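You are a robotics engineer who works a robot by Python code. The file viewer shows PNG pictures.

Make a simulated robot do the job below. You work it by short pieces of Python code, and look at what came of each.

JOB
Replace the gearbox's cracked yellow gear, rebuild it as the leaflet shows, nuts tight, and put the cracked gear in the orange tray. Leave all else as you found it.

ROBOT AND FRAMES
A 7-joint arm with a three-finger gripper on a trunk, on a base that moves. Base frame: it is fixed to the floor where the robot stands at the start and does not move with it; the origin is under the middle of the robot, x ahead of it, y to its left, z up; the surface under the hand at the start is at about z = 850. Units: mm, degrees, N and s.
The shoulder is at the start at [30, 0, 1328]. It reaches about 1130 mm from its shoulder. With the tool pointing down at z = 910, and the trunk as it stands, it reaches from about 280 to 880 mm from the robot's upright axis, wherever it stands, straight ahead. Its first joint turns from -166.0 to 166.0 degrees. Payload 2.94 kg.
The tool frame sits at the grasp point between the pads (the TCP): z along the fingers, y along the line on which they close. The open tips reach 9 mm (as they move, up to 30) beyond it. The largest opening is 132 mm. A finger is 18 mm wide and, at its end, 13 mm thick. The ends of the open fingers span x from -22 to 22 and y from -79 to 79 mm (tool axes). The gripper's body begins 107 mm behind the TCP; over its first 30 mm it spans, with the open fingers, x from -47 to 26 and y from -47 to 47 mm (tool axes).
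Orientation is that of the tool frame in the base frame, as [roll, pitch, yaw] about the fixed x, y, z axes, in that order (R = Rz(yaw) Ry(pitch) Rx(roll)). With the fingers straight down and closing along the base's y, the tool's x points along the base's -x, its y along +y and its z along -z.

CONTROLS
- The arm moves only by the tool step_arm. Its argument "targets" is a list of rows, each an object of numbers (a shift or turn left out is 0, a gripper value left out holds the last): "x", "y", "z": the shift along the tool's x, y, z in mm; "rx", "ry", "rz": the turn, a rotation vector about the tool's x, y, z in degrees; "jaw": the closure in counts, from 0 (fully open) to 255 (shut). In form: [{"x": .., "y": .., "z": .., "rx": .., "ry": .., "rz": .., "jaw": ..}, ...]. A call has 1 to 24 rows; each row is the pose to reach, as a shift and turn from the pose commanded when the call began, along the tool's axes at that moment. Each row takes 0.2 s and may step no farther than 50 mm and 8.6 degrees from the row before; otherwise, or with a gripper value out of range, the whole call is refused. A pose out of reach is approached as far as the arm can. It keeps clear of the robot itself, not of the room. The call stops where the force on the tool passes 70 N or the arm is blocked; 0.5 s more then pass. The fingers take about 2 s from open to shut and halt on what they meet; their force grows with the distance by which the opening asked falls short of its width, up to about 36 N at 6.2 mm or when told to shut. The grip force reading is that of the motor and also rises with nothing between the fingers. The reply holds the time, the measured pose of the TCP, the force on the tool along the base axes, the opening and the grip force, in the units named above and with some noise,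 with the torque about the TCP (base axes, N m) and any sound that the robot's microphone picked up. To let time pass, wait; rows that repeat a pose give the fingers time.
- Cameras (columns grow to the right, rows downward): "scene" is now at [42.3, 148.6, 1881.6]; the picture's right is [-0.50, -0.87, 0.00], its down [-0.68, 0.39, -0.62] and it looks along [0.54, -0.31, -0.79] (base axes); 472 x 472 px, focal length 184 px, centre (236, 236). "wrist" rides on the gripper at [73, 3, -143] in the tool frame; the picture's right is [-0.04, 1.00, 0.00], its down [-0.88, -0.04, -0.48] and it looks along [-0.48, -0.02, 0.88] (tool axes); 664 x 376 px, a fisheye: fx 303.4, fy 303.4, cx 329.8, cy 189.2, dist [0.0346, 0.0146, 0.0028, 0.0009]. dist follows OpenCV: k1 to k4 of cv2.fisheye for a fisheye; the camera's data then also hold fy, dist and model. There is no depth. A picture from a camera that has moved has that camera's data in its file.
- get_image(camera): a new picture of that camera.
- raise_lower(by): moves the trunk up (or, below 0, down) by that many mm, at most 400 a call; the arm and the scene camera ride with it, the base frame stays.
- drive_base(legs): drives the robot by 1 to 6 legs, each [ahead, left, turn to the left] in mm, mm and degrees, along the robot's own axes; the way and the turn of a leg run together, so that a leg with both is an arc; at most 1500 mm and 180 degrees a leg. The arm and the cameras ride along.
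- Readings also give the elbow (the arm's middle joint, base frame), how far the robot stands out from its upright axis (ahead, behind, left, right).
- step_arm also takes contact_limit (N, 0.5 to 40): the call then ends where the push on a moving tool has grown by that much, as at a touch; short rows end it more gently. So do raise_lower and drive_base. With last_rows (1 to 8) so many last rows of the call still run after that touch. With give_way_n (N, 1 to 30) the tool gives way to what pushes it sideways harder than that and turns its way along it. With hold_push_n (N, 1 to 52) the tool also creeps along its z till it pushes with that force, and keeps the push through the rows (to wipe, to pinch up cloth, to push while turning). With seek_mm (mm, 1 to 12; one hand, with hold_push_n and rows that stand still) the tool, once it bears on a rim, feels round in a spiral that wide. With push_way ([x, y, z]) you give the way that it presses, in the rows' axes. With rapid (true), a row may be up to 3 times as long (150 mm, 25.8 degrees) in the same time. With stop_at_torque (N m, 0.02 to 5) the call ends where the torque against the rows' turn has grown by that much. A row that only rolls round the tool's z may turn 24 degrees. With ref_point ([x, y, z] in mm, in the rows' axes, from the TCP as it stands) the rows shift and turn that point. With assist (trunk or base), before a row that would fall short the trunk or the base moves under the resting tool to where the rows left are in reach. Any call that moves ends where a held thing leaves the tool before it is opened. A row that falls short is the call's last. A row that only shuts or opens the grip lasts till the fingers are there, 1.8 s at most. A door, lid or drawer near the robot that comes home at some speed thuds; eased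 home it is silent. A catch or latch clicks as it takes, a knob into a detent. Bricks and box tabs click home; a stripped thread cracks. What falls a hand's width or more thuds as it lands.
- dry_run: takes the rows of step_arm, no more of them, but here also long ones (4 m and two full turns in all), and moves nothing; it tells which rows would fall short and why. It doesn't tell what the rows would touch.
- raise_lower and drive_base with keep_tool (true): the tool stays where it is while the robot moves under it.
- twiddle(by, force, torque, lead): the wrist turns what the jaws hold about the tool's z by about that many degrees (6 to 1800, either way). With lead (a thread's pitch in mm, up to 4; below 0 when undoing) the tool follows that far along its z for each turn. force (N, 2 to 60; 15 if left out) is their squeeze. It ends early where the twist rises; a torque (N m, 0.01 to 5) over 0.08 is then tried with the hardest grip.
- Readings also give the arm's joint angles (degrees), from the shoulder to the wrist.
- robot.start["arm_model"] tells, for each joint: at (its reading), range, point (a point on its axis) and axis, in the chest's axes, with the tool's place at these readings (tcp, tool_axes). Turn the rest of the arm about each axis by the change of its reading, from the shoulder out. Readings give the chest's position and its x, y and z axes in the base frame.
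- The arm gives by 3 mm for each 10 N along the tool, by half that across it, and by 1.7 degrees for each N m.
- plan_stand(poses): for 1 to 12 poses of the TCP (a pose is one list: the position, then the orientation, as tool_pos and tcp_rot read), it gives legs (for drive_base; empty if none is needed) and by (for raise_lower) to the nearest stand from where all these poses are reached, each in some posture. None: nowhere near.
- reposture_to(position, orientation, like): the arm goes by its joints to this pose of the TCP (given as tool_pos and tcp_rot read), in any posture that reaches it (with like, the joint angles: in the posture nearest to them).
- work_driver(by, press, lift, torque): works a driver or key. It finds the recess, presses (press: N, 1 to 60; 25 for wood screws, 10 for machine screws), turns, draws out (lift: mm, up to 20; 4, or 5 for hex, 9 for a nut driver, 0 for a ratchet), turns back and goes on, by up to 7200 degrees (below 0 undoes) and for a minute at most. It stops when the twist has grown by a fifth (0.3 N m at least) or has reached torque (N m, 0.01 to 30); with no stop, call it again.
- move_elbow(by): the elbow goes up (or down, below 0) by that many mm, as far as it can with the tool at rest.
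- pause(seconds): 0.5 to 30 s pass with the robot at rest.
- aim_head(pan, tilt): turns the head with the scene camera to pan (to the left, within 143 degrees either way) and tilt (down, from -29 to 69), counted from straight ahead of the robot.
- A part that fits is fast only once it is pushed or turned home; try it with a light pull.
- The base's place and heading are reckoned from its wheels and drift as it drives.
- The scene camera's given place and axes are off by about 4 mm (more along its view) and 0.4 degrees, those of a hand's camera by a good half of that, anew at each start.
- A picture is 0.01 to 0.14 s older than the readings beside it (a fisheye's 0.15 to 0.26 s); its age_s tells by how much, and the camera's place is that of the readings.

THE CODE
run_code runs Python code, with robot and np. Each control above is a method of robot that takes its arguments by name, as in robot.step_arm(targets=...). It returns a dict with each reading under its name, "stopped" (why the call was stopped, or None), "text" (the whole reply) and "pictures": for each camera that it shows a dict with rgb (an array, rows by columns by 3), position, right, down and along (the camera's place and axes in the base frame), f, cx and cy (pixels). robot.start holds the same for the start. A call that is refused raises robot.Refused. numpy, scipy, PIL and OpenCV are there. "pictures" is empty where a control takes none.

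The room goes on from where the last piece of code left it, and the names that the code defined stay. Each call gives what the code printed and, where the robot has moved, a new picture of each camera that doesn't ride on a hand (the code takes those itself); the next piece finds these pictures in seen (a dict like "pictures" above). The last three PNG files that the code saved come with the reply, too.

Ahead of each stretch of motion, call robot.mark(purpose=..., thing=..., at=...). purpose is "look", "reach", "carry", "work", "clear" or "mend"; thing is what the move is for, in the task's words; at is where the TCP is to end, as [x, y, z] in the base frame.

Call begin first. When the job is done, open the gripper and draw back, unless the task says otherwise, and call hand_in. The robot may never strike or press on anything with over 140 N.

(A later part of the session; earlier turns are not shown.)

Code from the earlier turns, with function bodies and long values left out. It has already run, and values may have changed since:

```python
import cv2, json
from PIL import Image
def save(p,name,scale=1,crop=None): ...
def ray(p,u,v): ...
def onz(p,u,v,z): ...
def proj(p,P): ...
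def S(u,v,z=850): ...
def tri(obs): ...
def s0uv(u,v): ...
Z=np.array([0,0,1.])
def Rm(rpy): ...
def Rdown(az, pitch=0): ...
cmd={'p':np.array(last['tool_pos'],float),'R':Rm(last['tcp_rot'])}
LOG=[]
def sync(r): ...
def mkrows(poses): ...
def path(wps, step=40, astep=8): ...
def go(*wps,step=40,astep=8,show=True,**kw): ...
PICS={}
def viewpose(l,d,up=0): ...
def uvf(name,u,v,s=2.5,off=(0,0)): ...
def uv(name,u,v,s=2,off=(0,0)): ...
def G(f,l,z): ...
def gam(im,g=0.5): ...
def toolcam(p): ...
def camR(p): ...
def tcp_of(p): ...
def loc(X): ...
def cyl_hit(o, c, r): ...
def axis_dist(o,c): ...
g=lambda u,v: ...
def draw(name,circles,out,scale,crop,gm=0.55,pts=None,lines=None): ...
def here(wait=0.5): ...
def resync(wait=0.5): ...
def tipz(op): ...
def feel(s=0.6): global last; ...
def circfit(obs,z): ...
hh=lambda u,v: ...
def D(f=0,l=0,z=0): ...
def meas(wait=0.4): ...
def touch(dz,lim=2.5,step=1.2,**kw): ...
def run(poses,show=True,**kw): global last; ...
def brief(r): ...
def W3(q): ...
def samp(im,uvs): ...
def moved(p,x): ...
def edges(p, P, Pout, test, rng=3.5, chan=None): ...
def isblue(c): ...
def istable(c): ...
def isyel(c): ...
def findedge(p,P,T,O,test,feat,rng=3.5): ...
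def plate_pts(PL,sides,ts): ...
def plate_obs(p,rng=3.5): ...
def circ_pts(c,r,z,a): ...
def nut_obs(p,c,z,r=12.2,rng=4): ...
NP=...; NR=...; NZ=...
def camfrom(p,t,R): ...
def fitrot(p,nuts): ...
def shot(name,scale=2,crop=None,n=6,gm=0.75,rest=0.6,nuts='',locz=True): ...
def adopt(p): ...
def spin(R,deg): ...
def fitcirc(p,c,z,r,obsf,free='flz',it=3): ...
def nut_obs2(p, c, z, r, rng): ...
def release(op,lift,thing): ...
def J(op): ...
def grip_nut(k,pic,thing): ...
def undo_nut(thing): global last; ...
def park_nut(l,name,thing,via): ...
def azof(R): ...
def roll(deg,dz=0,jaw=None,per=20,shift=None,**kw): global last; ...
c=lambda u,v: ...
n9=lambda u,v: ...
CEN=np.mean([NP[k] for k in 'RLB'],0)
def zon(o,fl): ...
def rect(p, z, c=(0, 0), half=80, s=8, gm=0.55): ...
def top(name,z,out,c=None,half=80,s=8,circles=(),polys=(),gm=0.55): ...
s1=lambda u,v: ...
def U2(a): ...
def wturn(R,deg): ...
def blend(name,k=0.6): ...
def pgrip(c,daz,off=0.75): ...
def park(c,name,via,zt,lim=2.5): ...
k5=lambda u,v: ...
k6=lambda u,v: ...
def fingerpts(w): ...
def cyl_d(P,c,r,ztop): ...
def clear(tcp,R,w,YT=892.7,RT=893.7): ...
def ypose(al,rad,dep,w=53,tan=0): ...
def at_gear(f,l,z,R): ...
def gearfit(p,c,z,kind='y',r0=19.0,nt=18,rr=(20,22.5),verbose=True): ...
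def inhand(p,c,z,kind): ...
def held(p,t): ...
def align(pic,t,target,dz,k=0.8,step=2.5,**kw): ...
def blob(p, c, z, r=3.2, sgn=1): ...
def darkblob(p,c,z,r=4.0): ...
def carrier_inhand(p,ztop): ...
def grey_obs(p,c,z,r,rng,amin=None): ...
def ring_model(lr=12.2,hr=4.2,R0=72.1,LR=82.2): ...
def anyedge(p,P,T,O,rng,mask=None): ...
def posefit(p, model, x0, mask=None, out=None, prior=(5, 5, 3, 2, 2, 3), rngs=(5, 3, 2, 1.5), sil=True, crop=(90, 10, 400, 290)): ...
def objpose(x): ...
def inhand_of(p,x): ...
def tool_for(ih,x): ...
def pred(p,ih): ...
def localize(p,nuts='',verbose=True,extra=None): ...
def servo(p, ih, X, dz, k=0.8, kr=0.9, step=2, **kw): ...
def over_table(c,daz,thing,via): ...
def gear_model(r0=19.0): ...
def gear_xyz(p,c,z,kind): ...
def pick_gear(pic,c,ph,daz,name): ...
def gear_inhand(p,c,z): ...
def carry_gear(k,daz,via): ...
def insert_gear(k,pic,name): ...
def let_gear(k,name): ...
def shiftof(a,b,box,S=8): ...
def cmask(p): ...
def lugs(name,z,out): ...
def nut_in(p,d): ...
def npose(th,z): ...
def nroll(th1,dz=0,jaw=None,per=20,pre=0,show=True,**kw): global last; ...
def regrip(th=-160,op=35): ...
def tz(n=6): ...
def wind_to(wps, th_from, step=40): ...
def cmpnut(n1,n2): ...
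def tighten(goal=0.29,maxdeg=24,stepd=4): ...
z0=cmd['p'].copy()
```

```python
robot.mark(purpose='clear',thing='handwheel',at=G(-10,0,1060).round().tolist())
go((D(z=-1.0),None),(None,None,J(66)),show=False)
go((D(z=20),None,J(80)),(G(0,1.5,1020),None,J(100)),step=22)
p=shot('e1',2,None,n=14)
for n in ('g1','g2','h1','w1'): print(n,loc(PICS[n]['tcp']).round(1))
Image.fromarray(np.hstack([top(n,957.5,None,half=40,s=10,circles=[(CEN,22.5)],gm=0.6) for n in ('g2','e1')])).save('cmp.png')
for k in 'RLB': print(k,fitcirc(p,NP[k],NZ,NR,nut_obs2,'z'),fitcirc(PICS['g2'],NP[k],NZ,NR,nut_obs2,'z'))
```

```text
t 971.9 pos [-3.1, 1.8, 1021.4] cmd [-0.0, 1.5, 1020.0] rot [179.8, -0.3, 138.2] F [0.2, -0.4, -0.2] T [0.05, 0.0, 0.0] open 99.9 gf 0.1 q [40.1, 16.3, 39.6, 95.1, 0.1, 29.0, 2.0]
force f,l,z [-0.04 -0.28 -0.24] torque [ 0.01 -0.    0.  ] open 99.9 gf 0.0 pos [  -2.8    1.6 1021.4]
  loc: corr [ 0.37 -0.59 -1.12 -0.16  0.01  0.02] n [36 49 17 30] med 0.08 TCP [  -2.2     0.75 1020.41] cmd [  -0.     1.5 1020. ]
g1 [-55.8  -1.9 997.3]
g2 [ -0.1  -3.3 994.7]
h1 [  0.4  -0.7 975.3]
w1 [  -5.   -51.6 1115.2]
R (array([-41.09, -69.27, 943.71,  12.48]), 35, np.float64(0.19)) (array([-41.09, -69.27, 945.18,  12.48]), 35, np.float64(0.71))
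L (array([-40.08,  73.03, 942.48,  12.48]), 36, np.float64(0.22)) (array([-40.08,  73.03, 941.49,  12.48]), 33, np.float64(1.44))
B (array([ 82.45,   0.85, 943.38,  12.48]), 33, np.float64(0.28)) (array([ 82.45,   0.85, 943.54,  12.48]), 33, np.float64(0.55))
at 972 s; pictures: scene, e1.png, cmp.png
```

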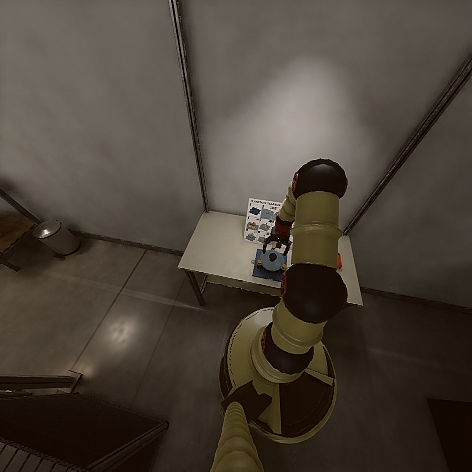

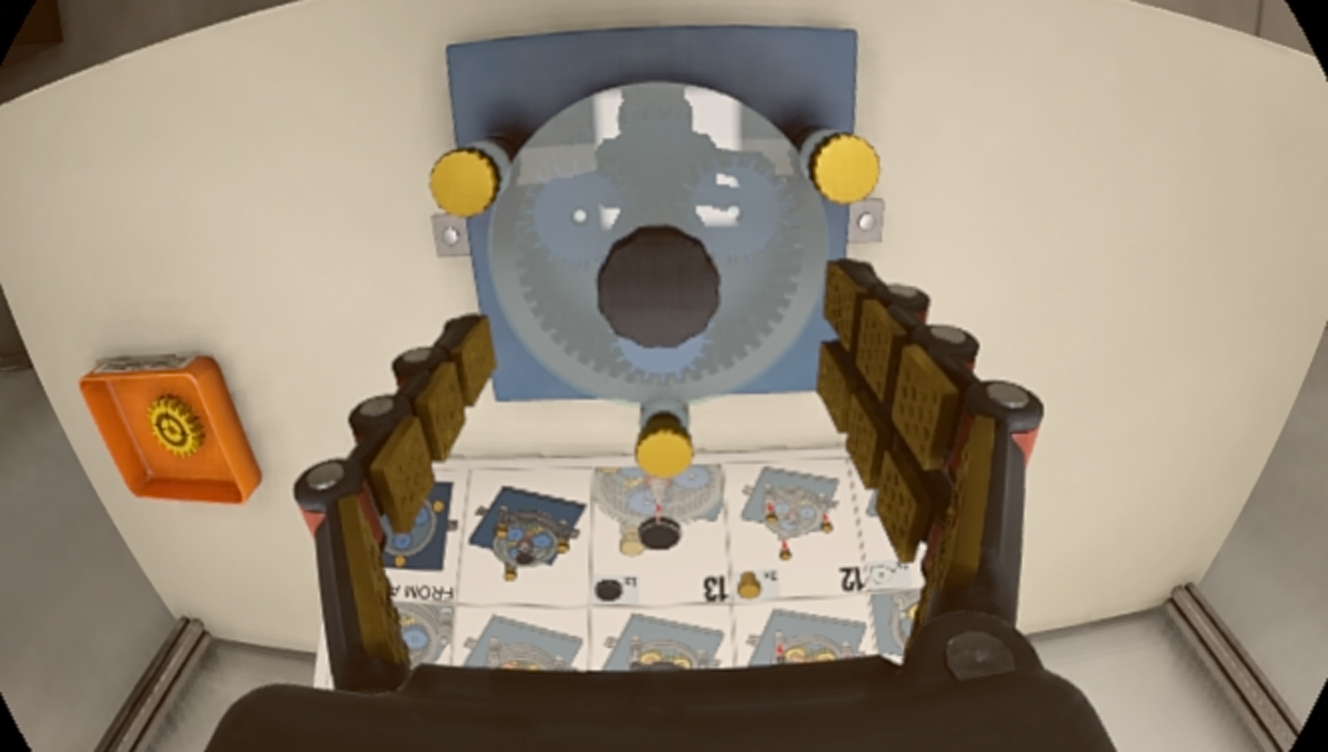

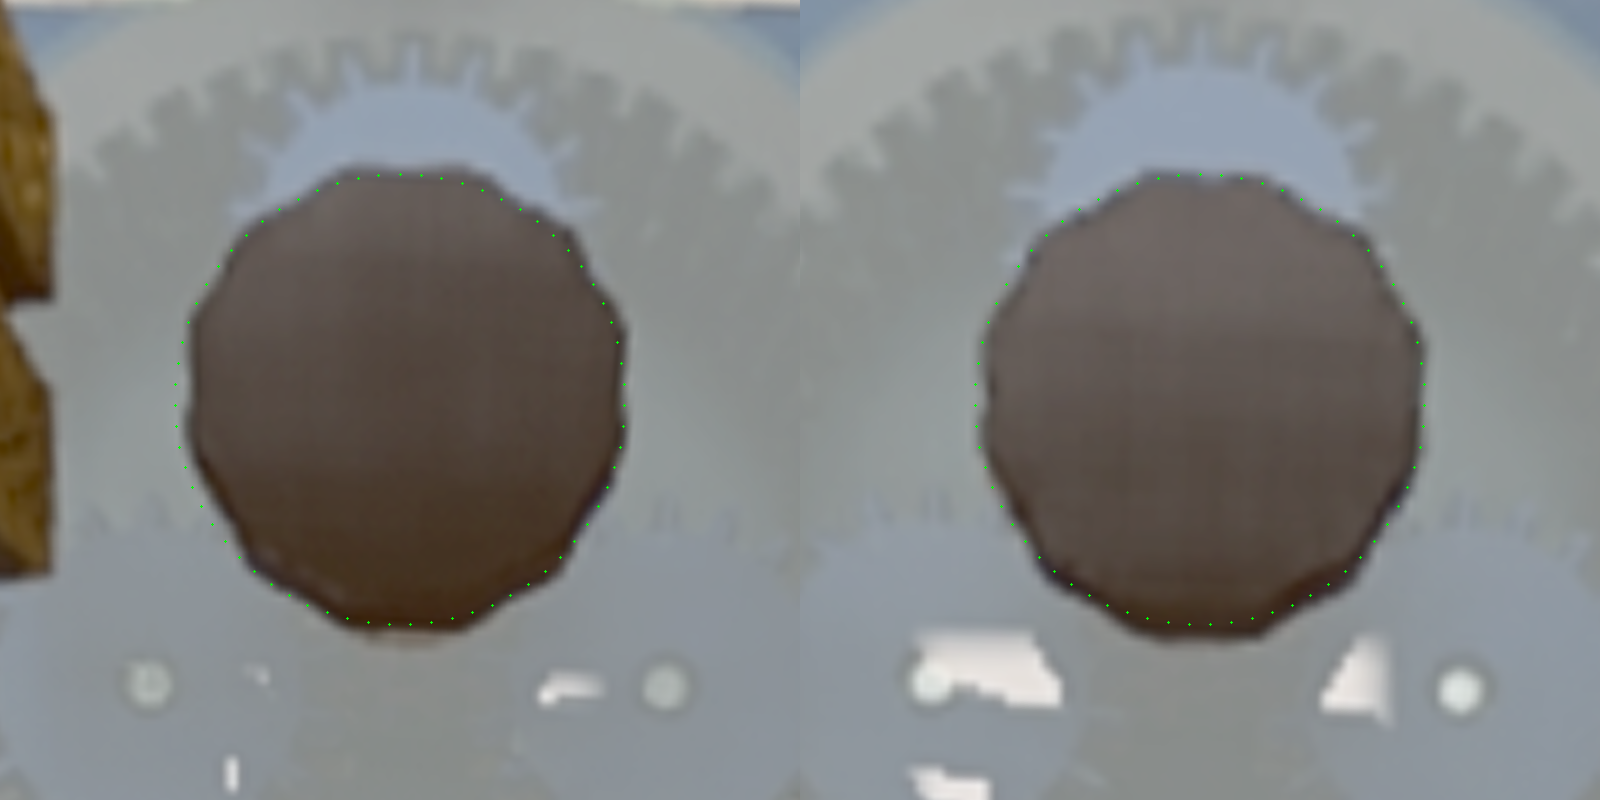

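```python
robot.mark(purpose='clear',thing='gearbox',at=G(-40,0,1110).round().tolist())
go((G(-40,0,1110),None,0),step=25)
p=shot('e2',2,None,n=12,locz=False)
q=PICS['l1']; Image.fromarray(cv2.resize(gam(q['rgb'],.8),None,fx=2.5,fy=2.5,interpolation=cv2.INTER_CUBIC)[::-1,::-1]).save('l1.png')
q=PICS['l2']; Image.fromarray(cv2.resize(gam(q['rgb'],.8),None,fx=2.5,fy=2.5,interpolation=cv2.INTER_CUBIC)[::-1,::-1]).save('l2.png')
```

```text
t 974.2 pos [-39.5, 0.6, 1110.0] cmd [-40.0, 0.0, 1110.0] rot [180.0, 0.0, 138.2] F [0.3, 0.8, 0.1] T [0.0, 0.0, 0.01] open 132.1 gf 0.0 q [40.2, 4.3, 36.7, 103.3, 0.2, 35.4, 1.8]
force f,l,z [ 0.43  0.17 -0.02] torque [-0.01  0.    0.02] open 132.1 gf 0.1 pos [ -39.1    0.6 1109.7]
at 975 s; pictures: scene, e2.png, l1.png, l2.png
```

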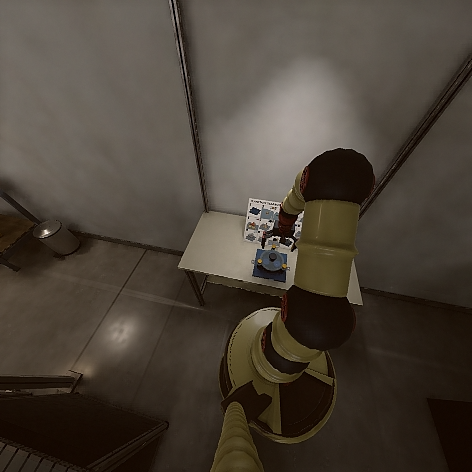

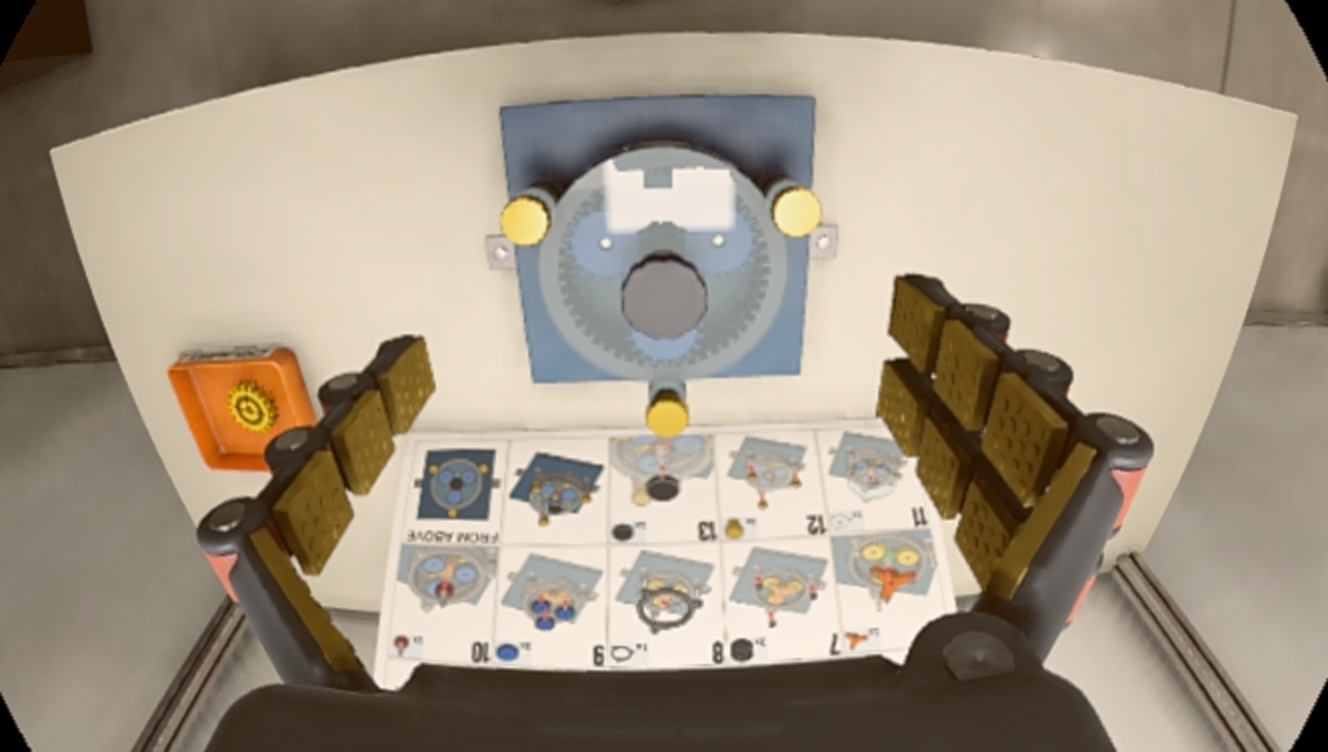

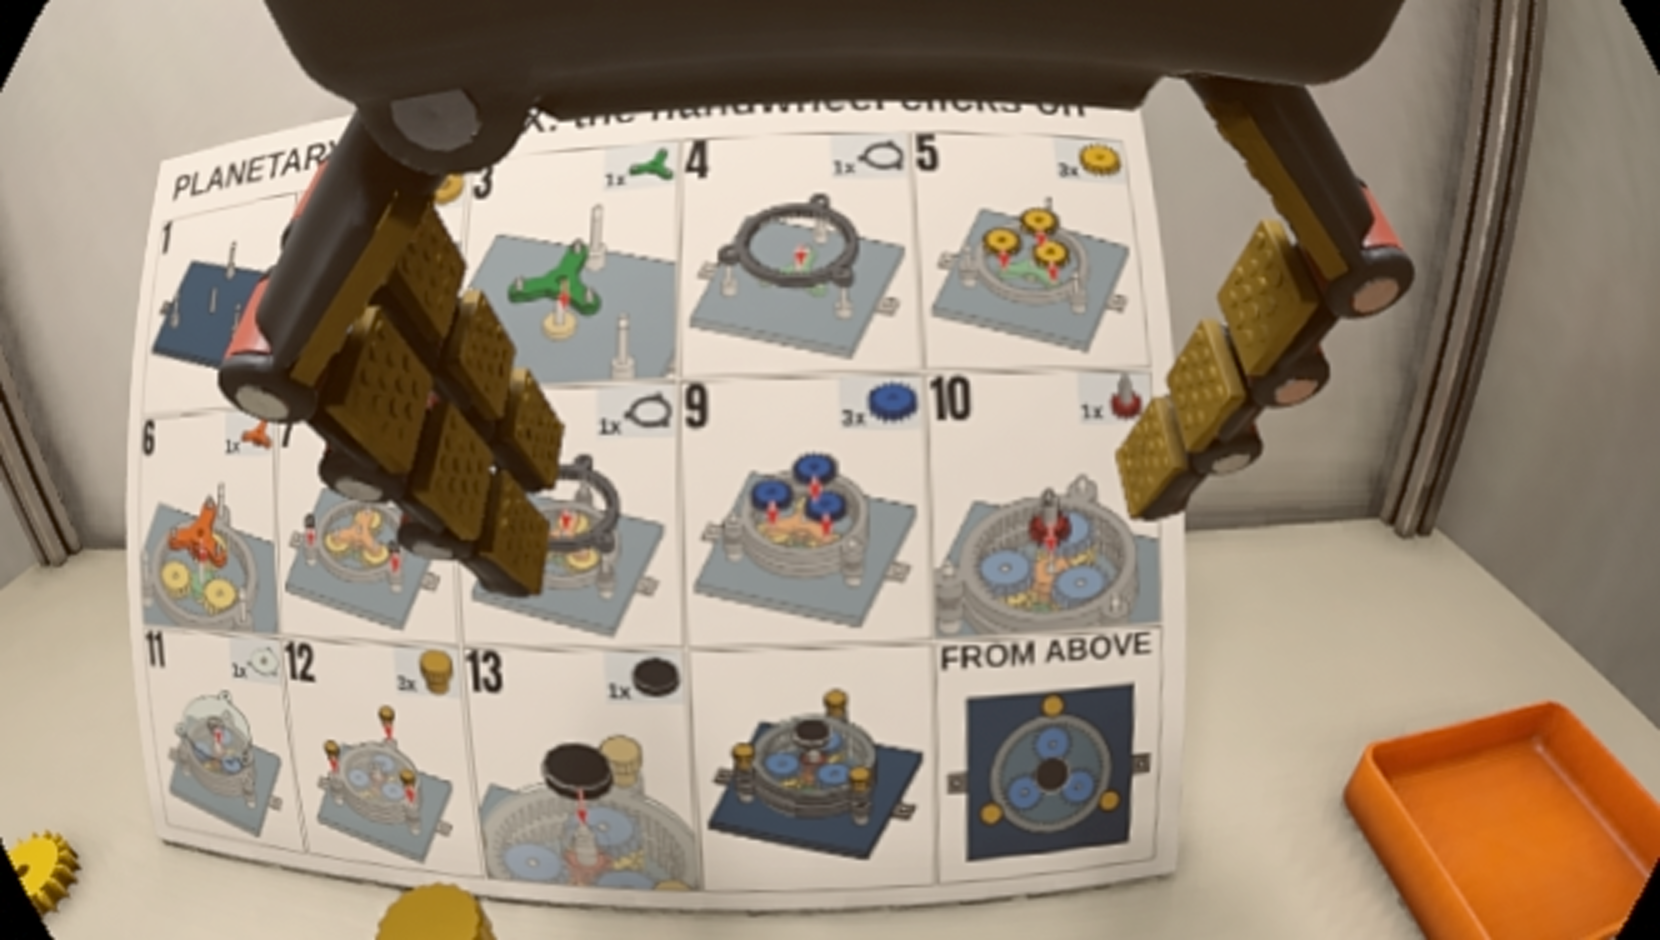

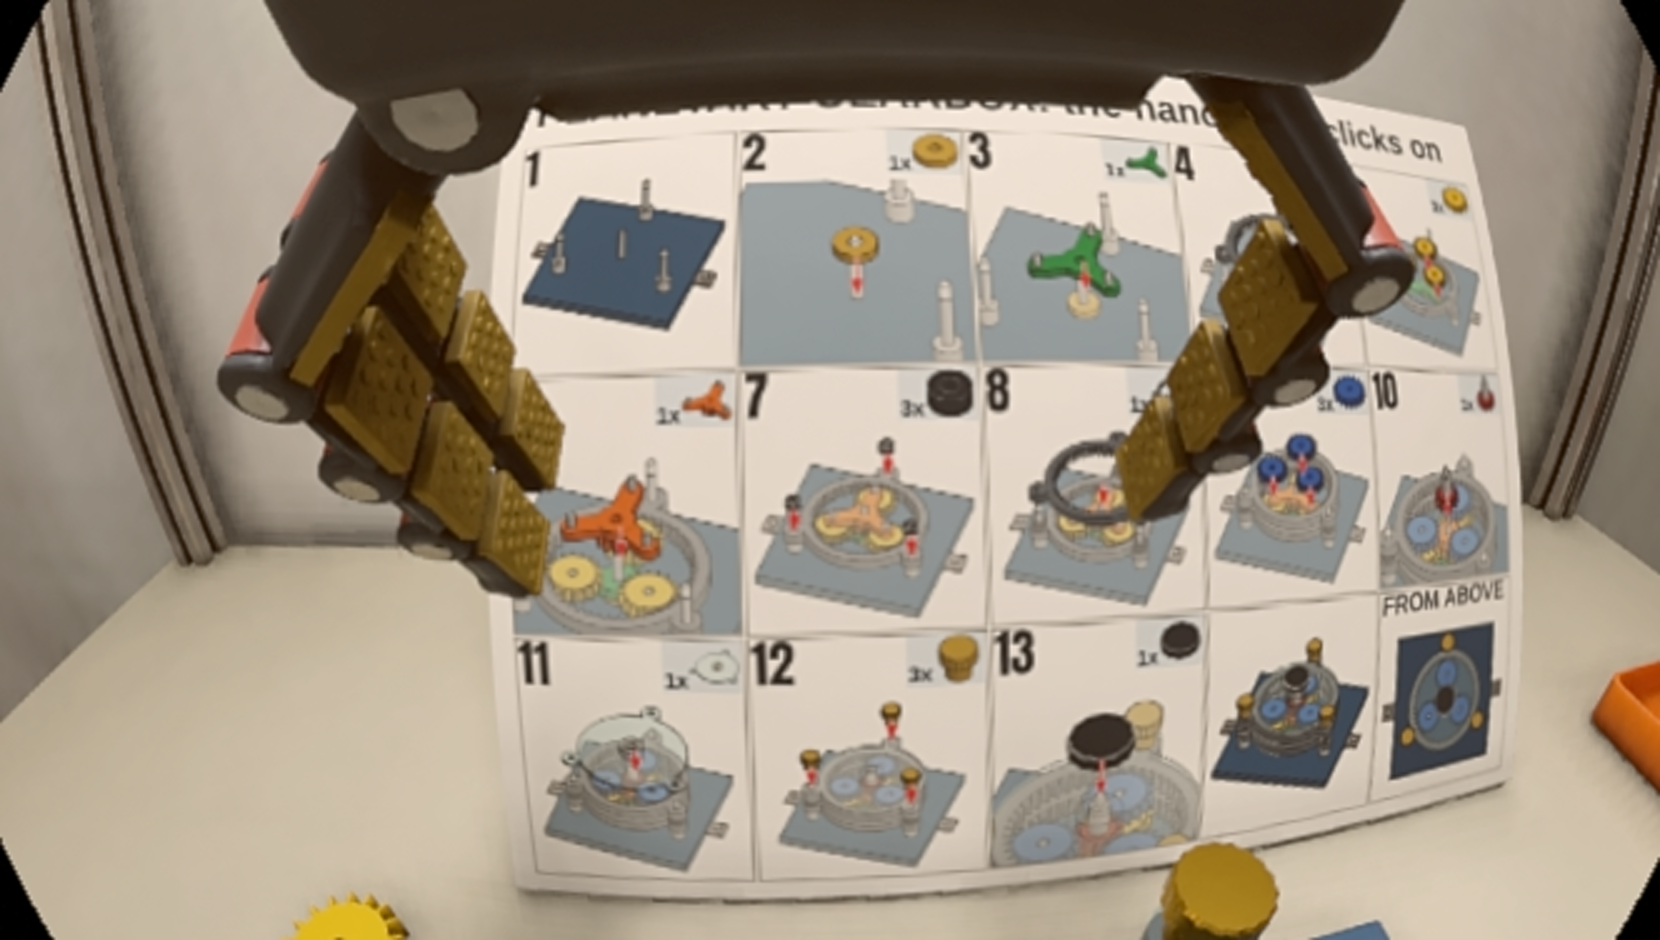

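Request:
hand_in()

```text
Handed in.
```

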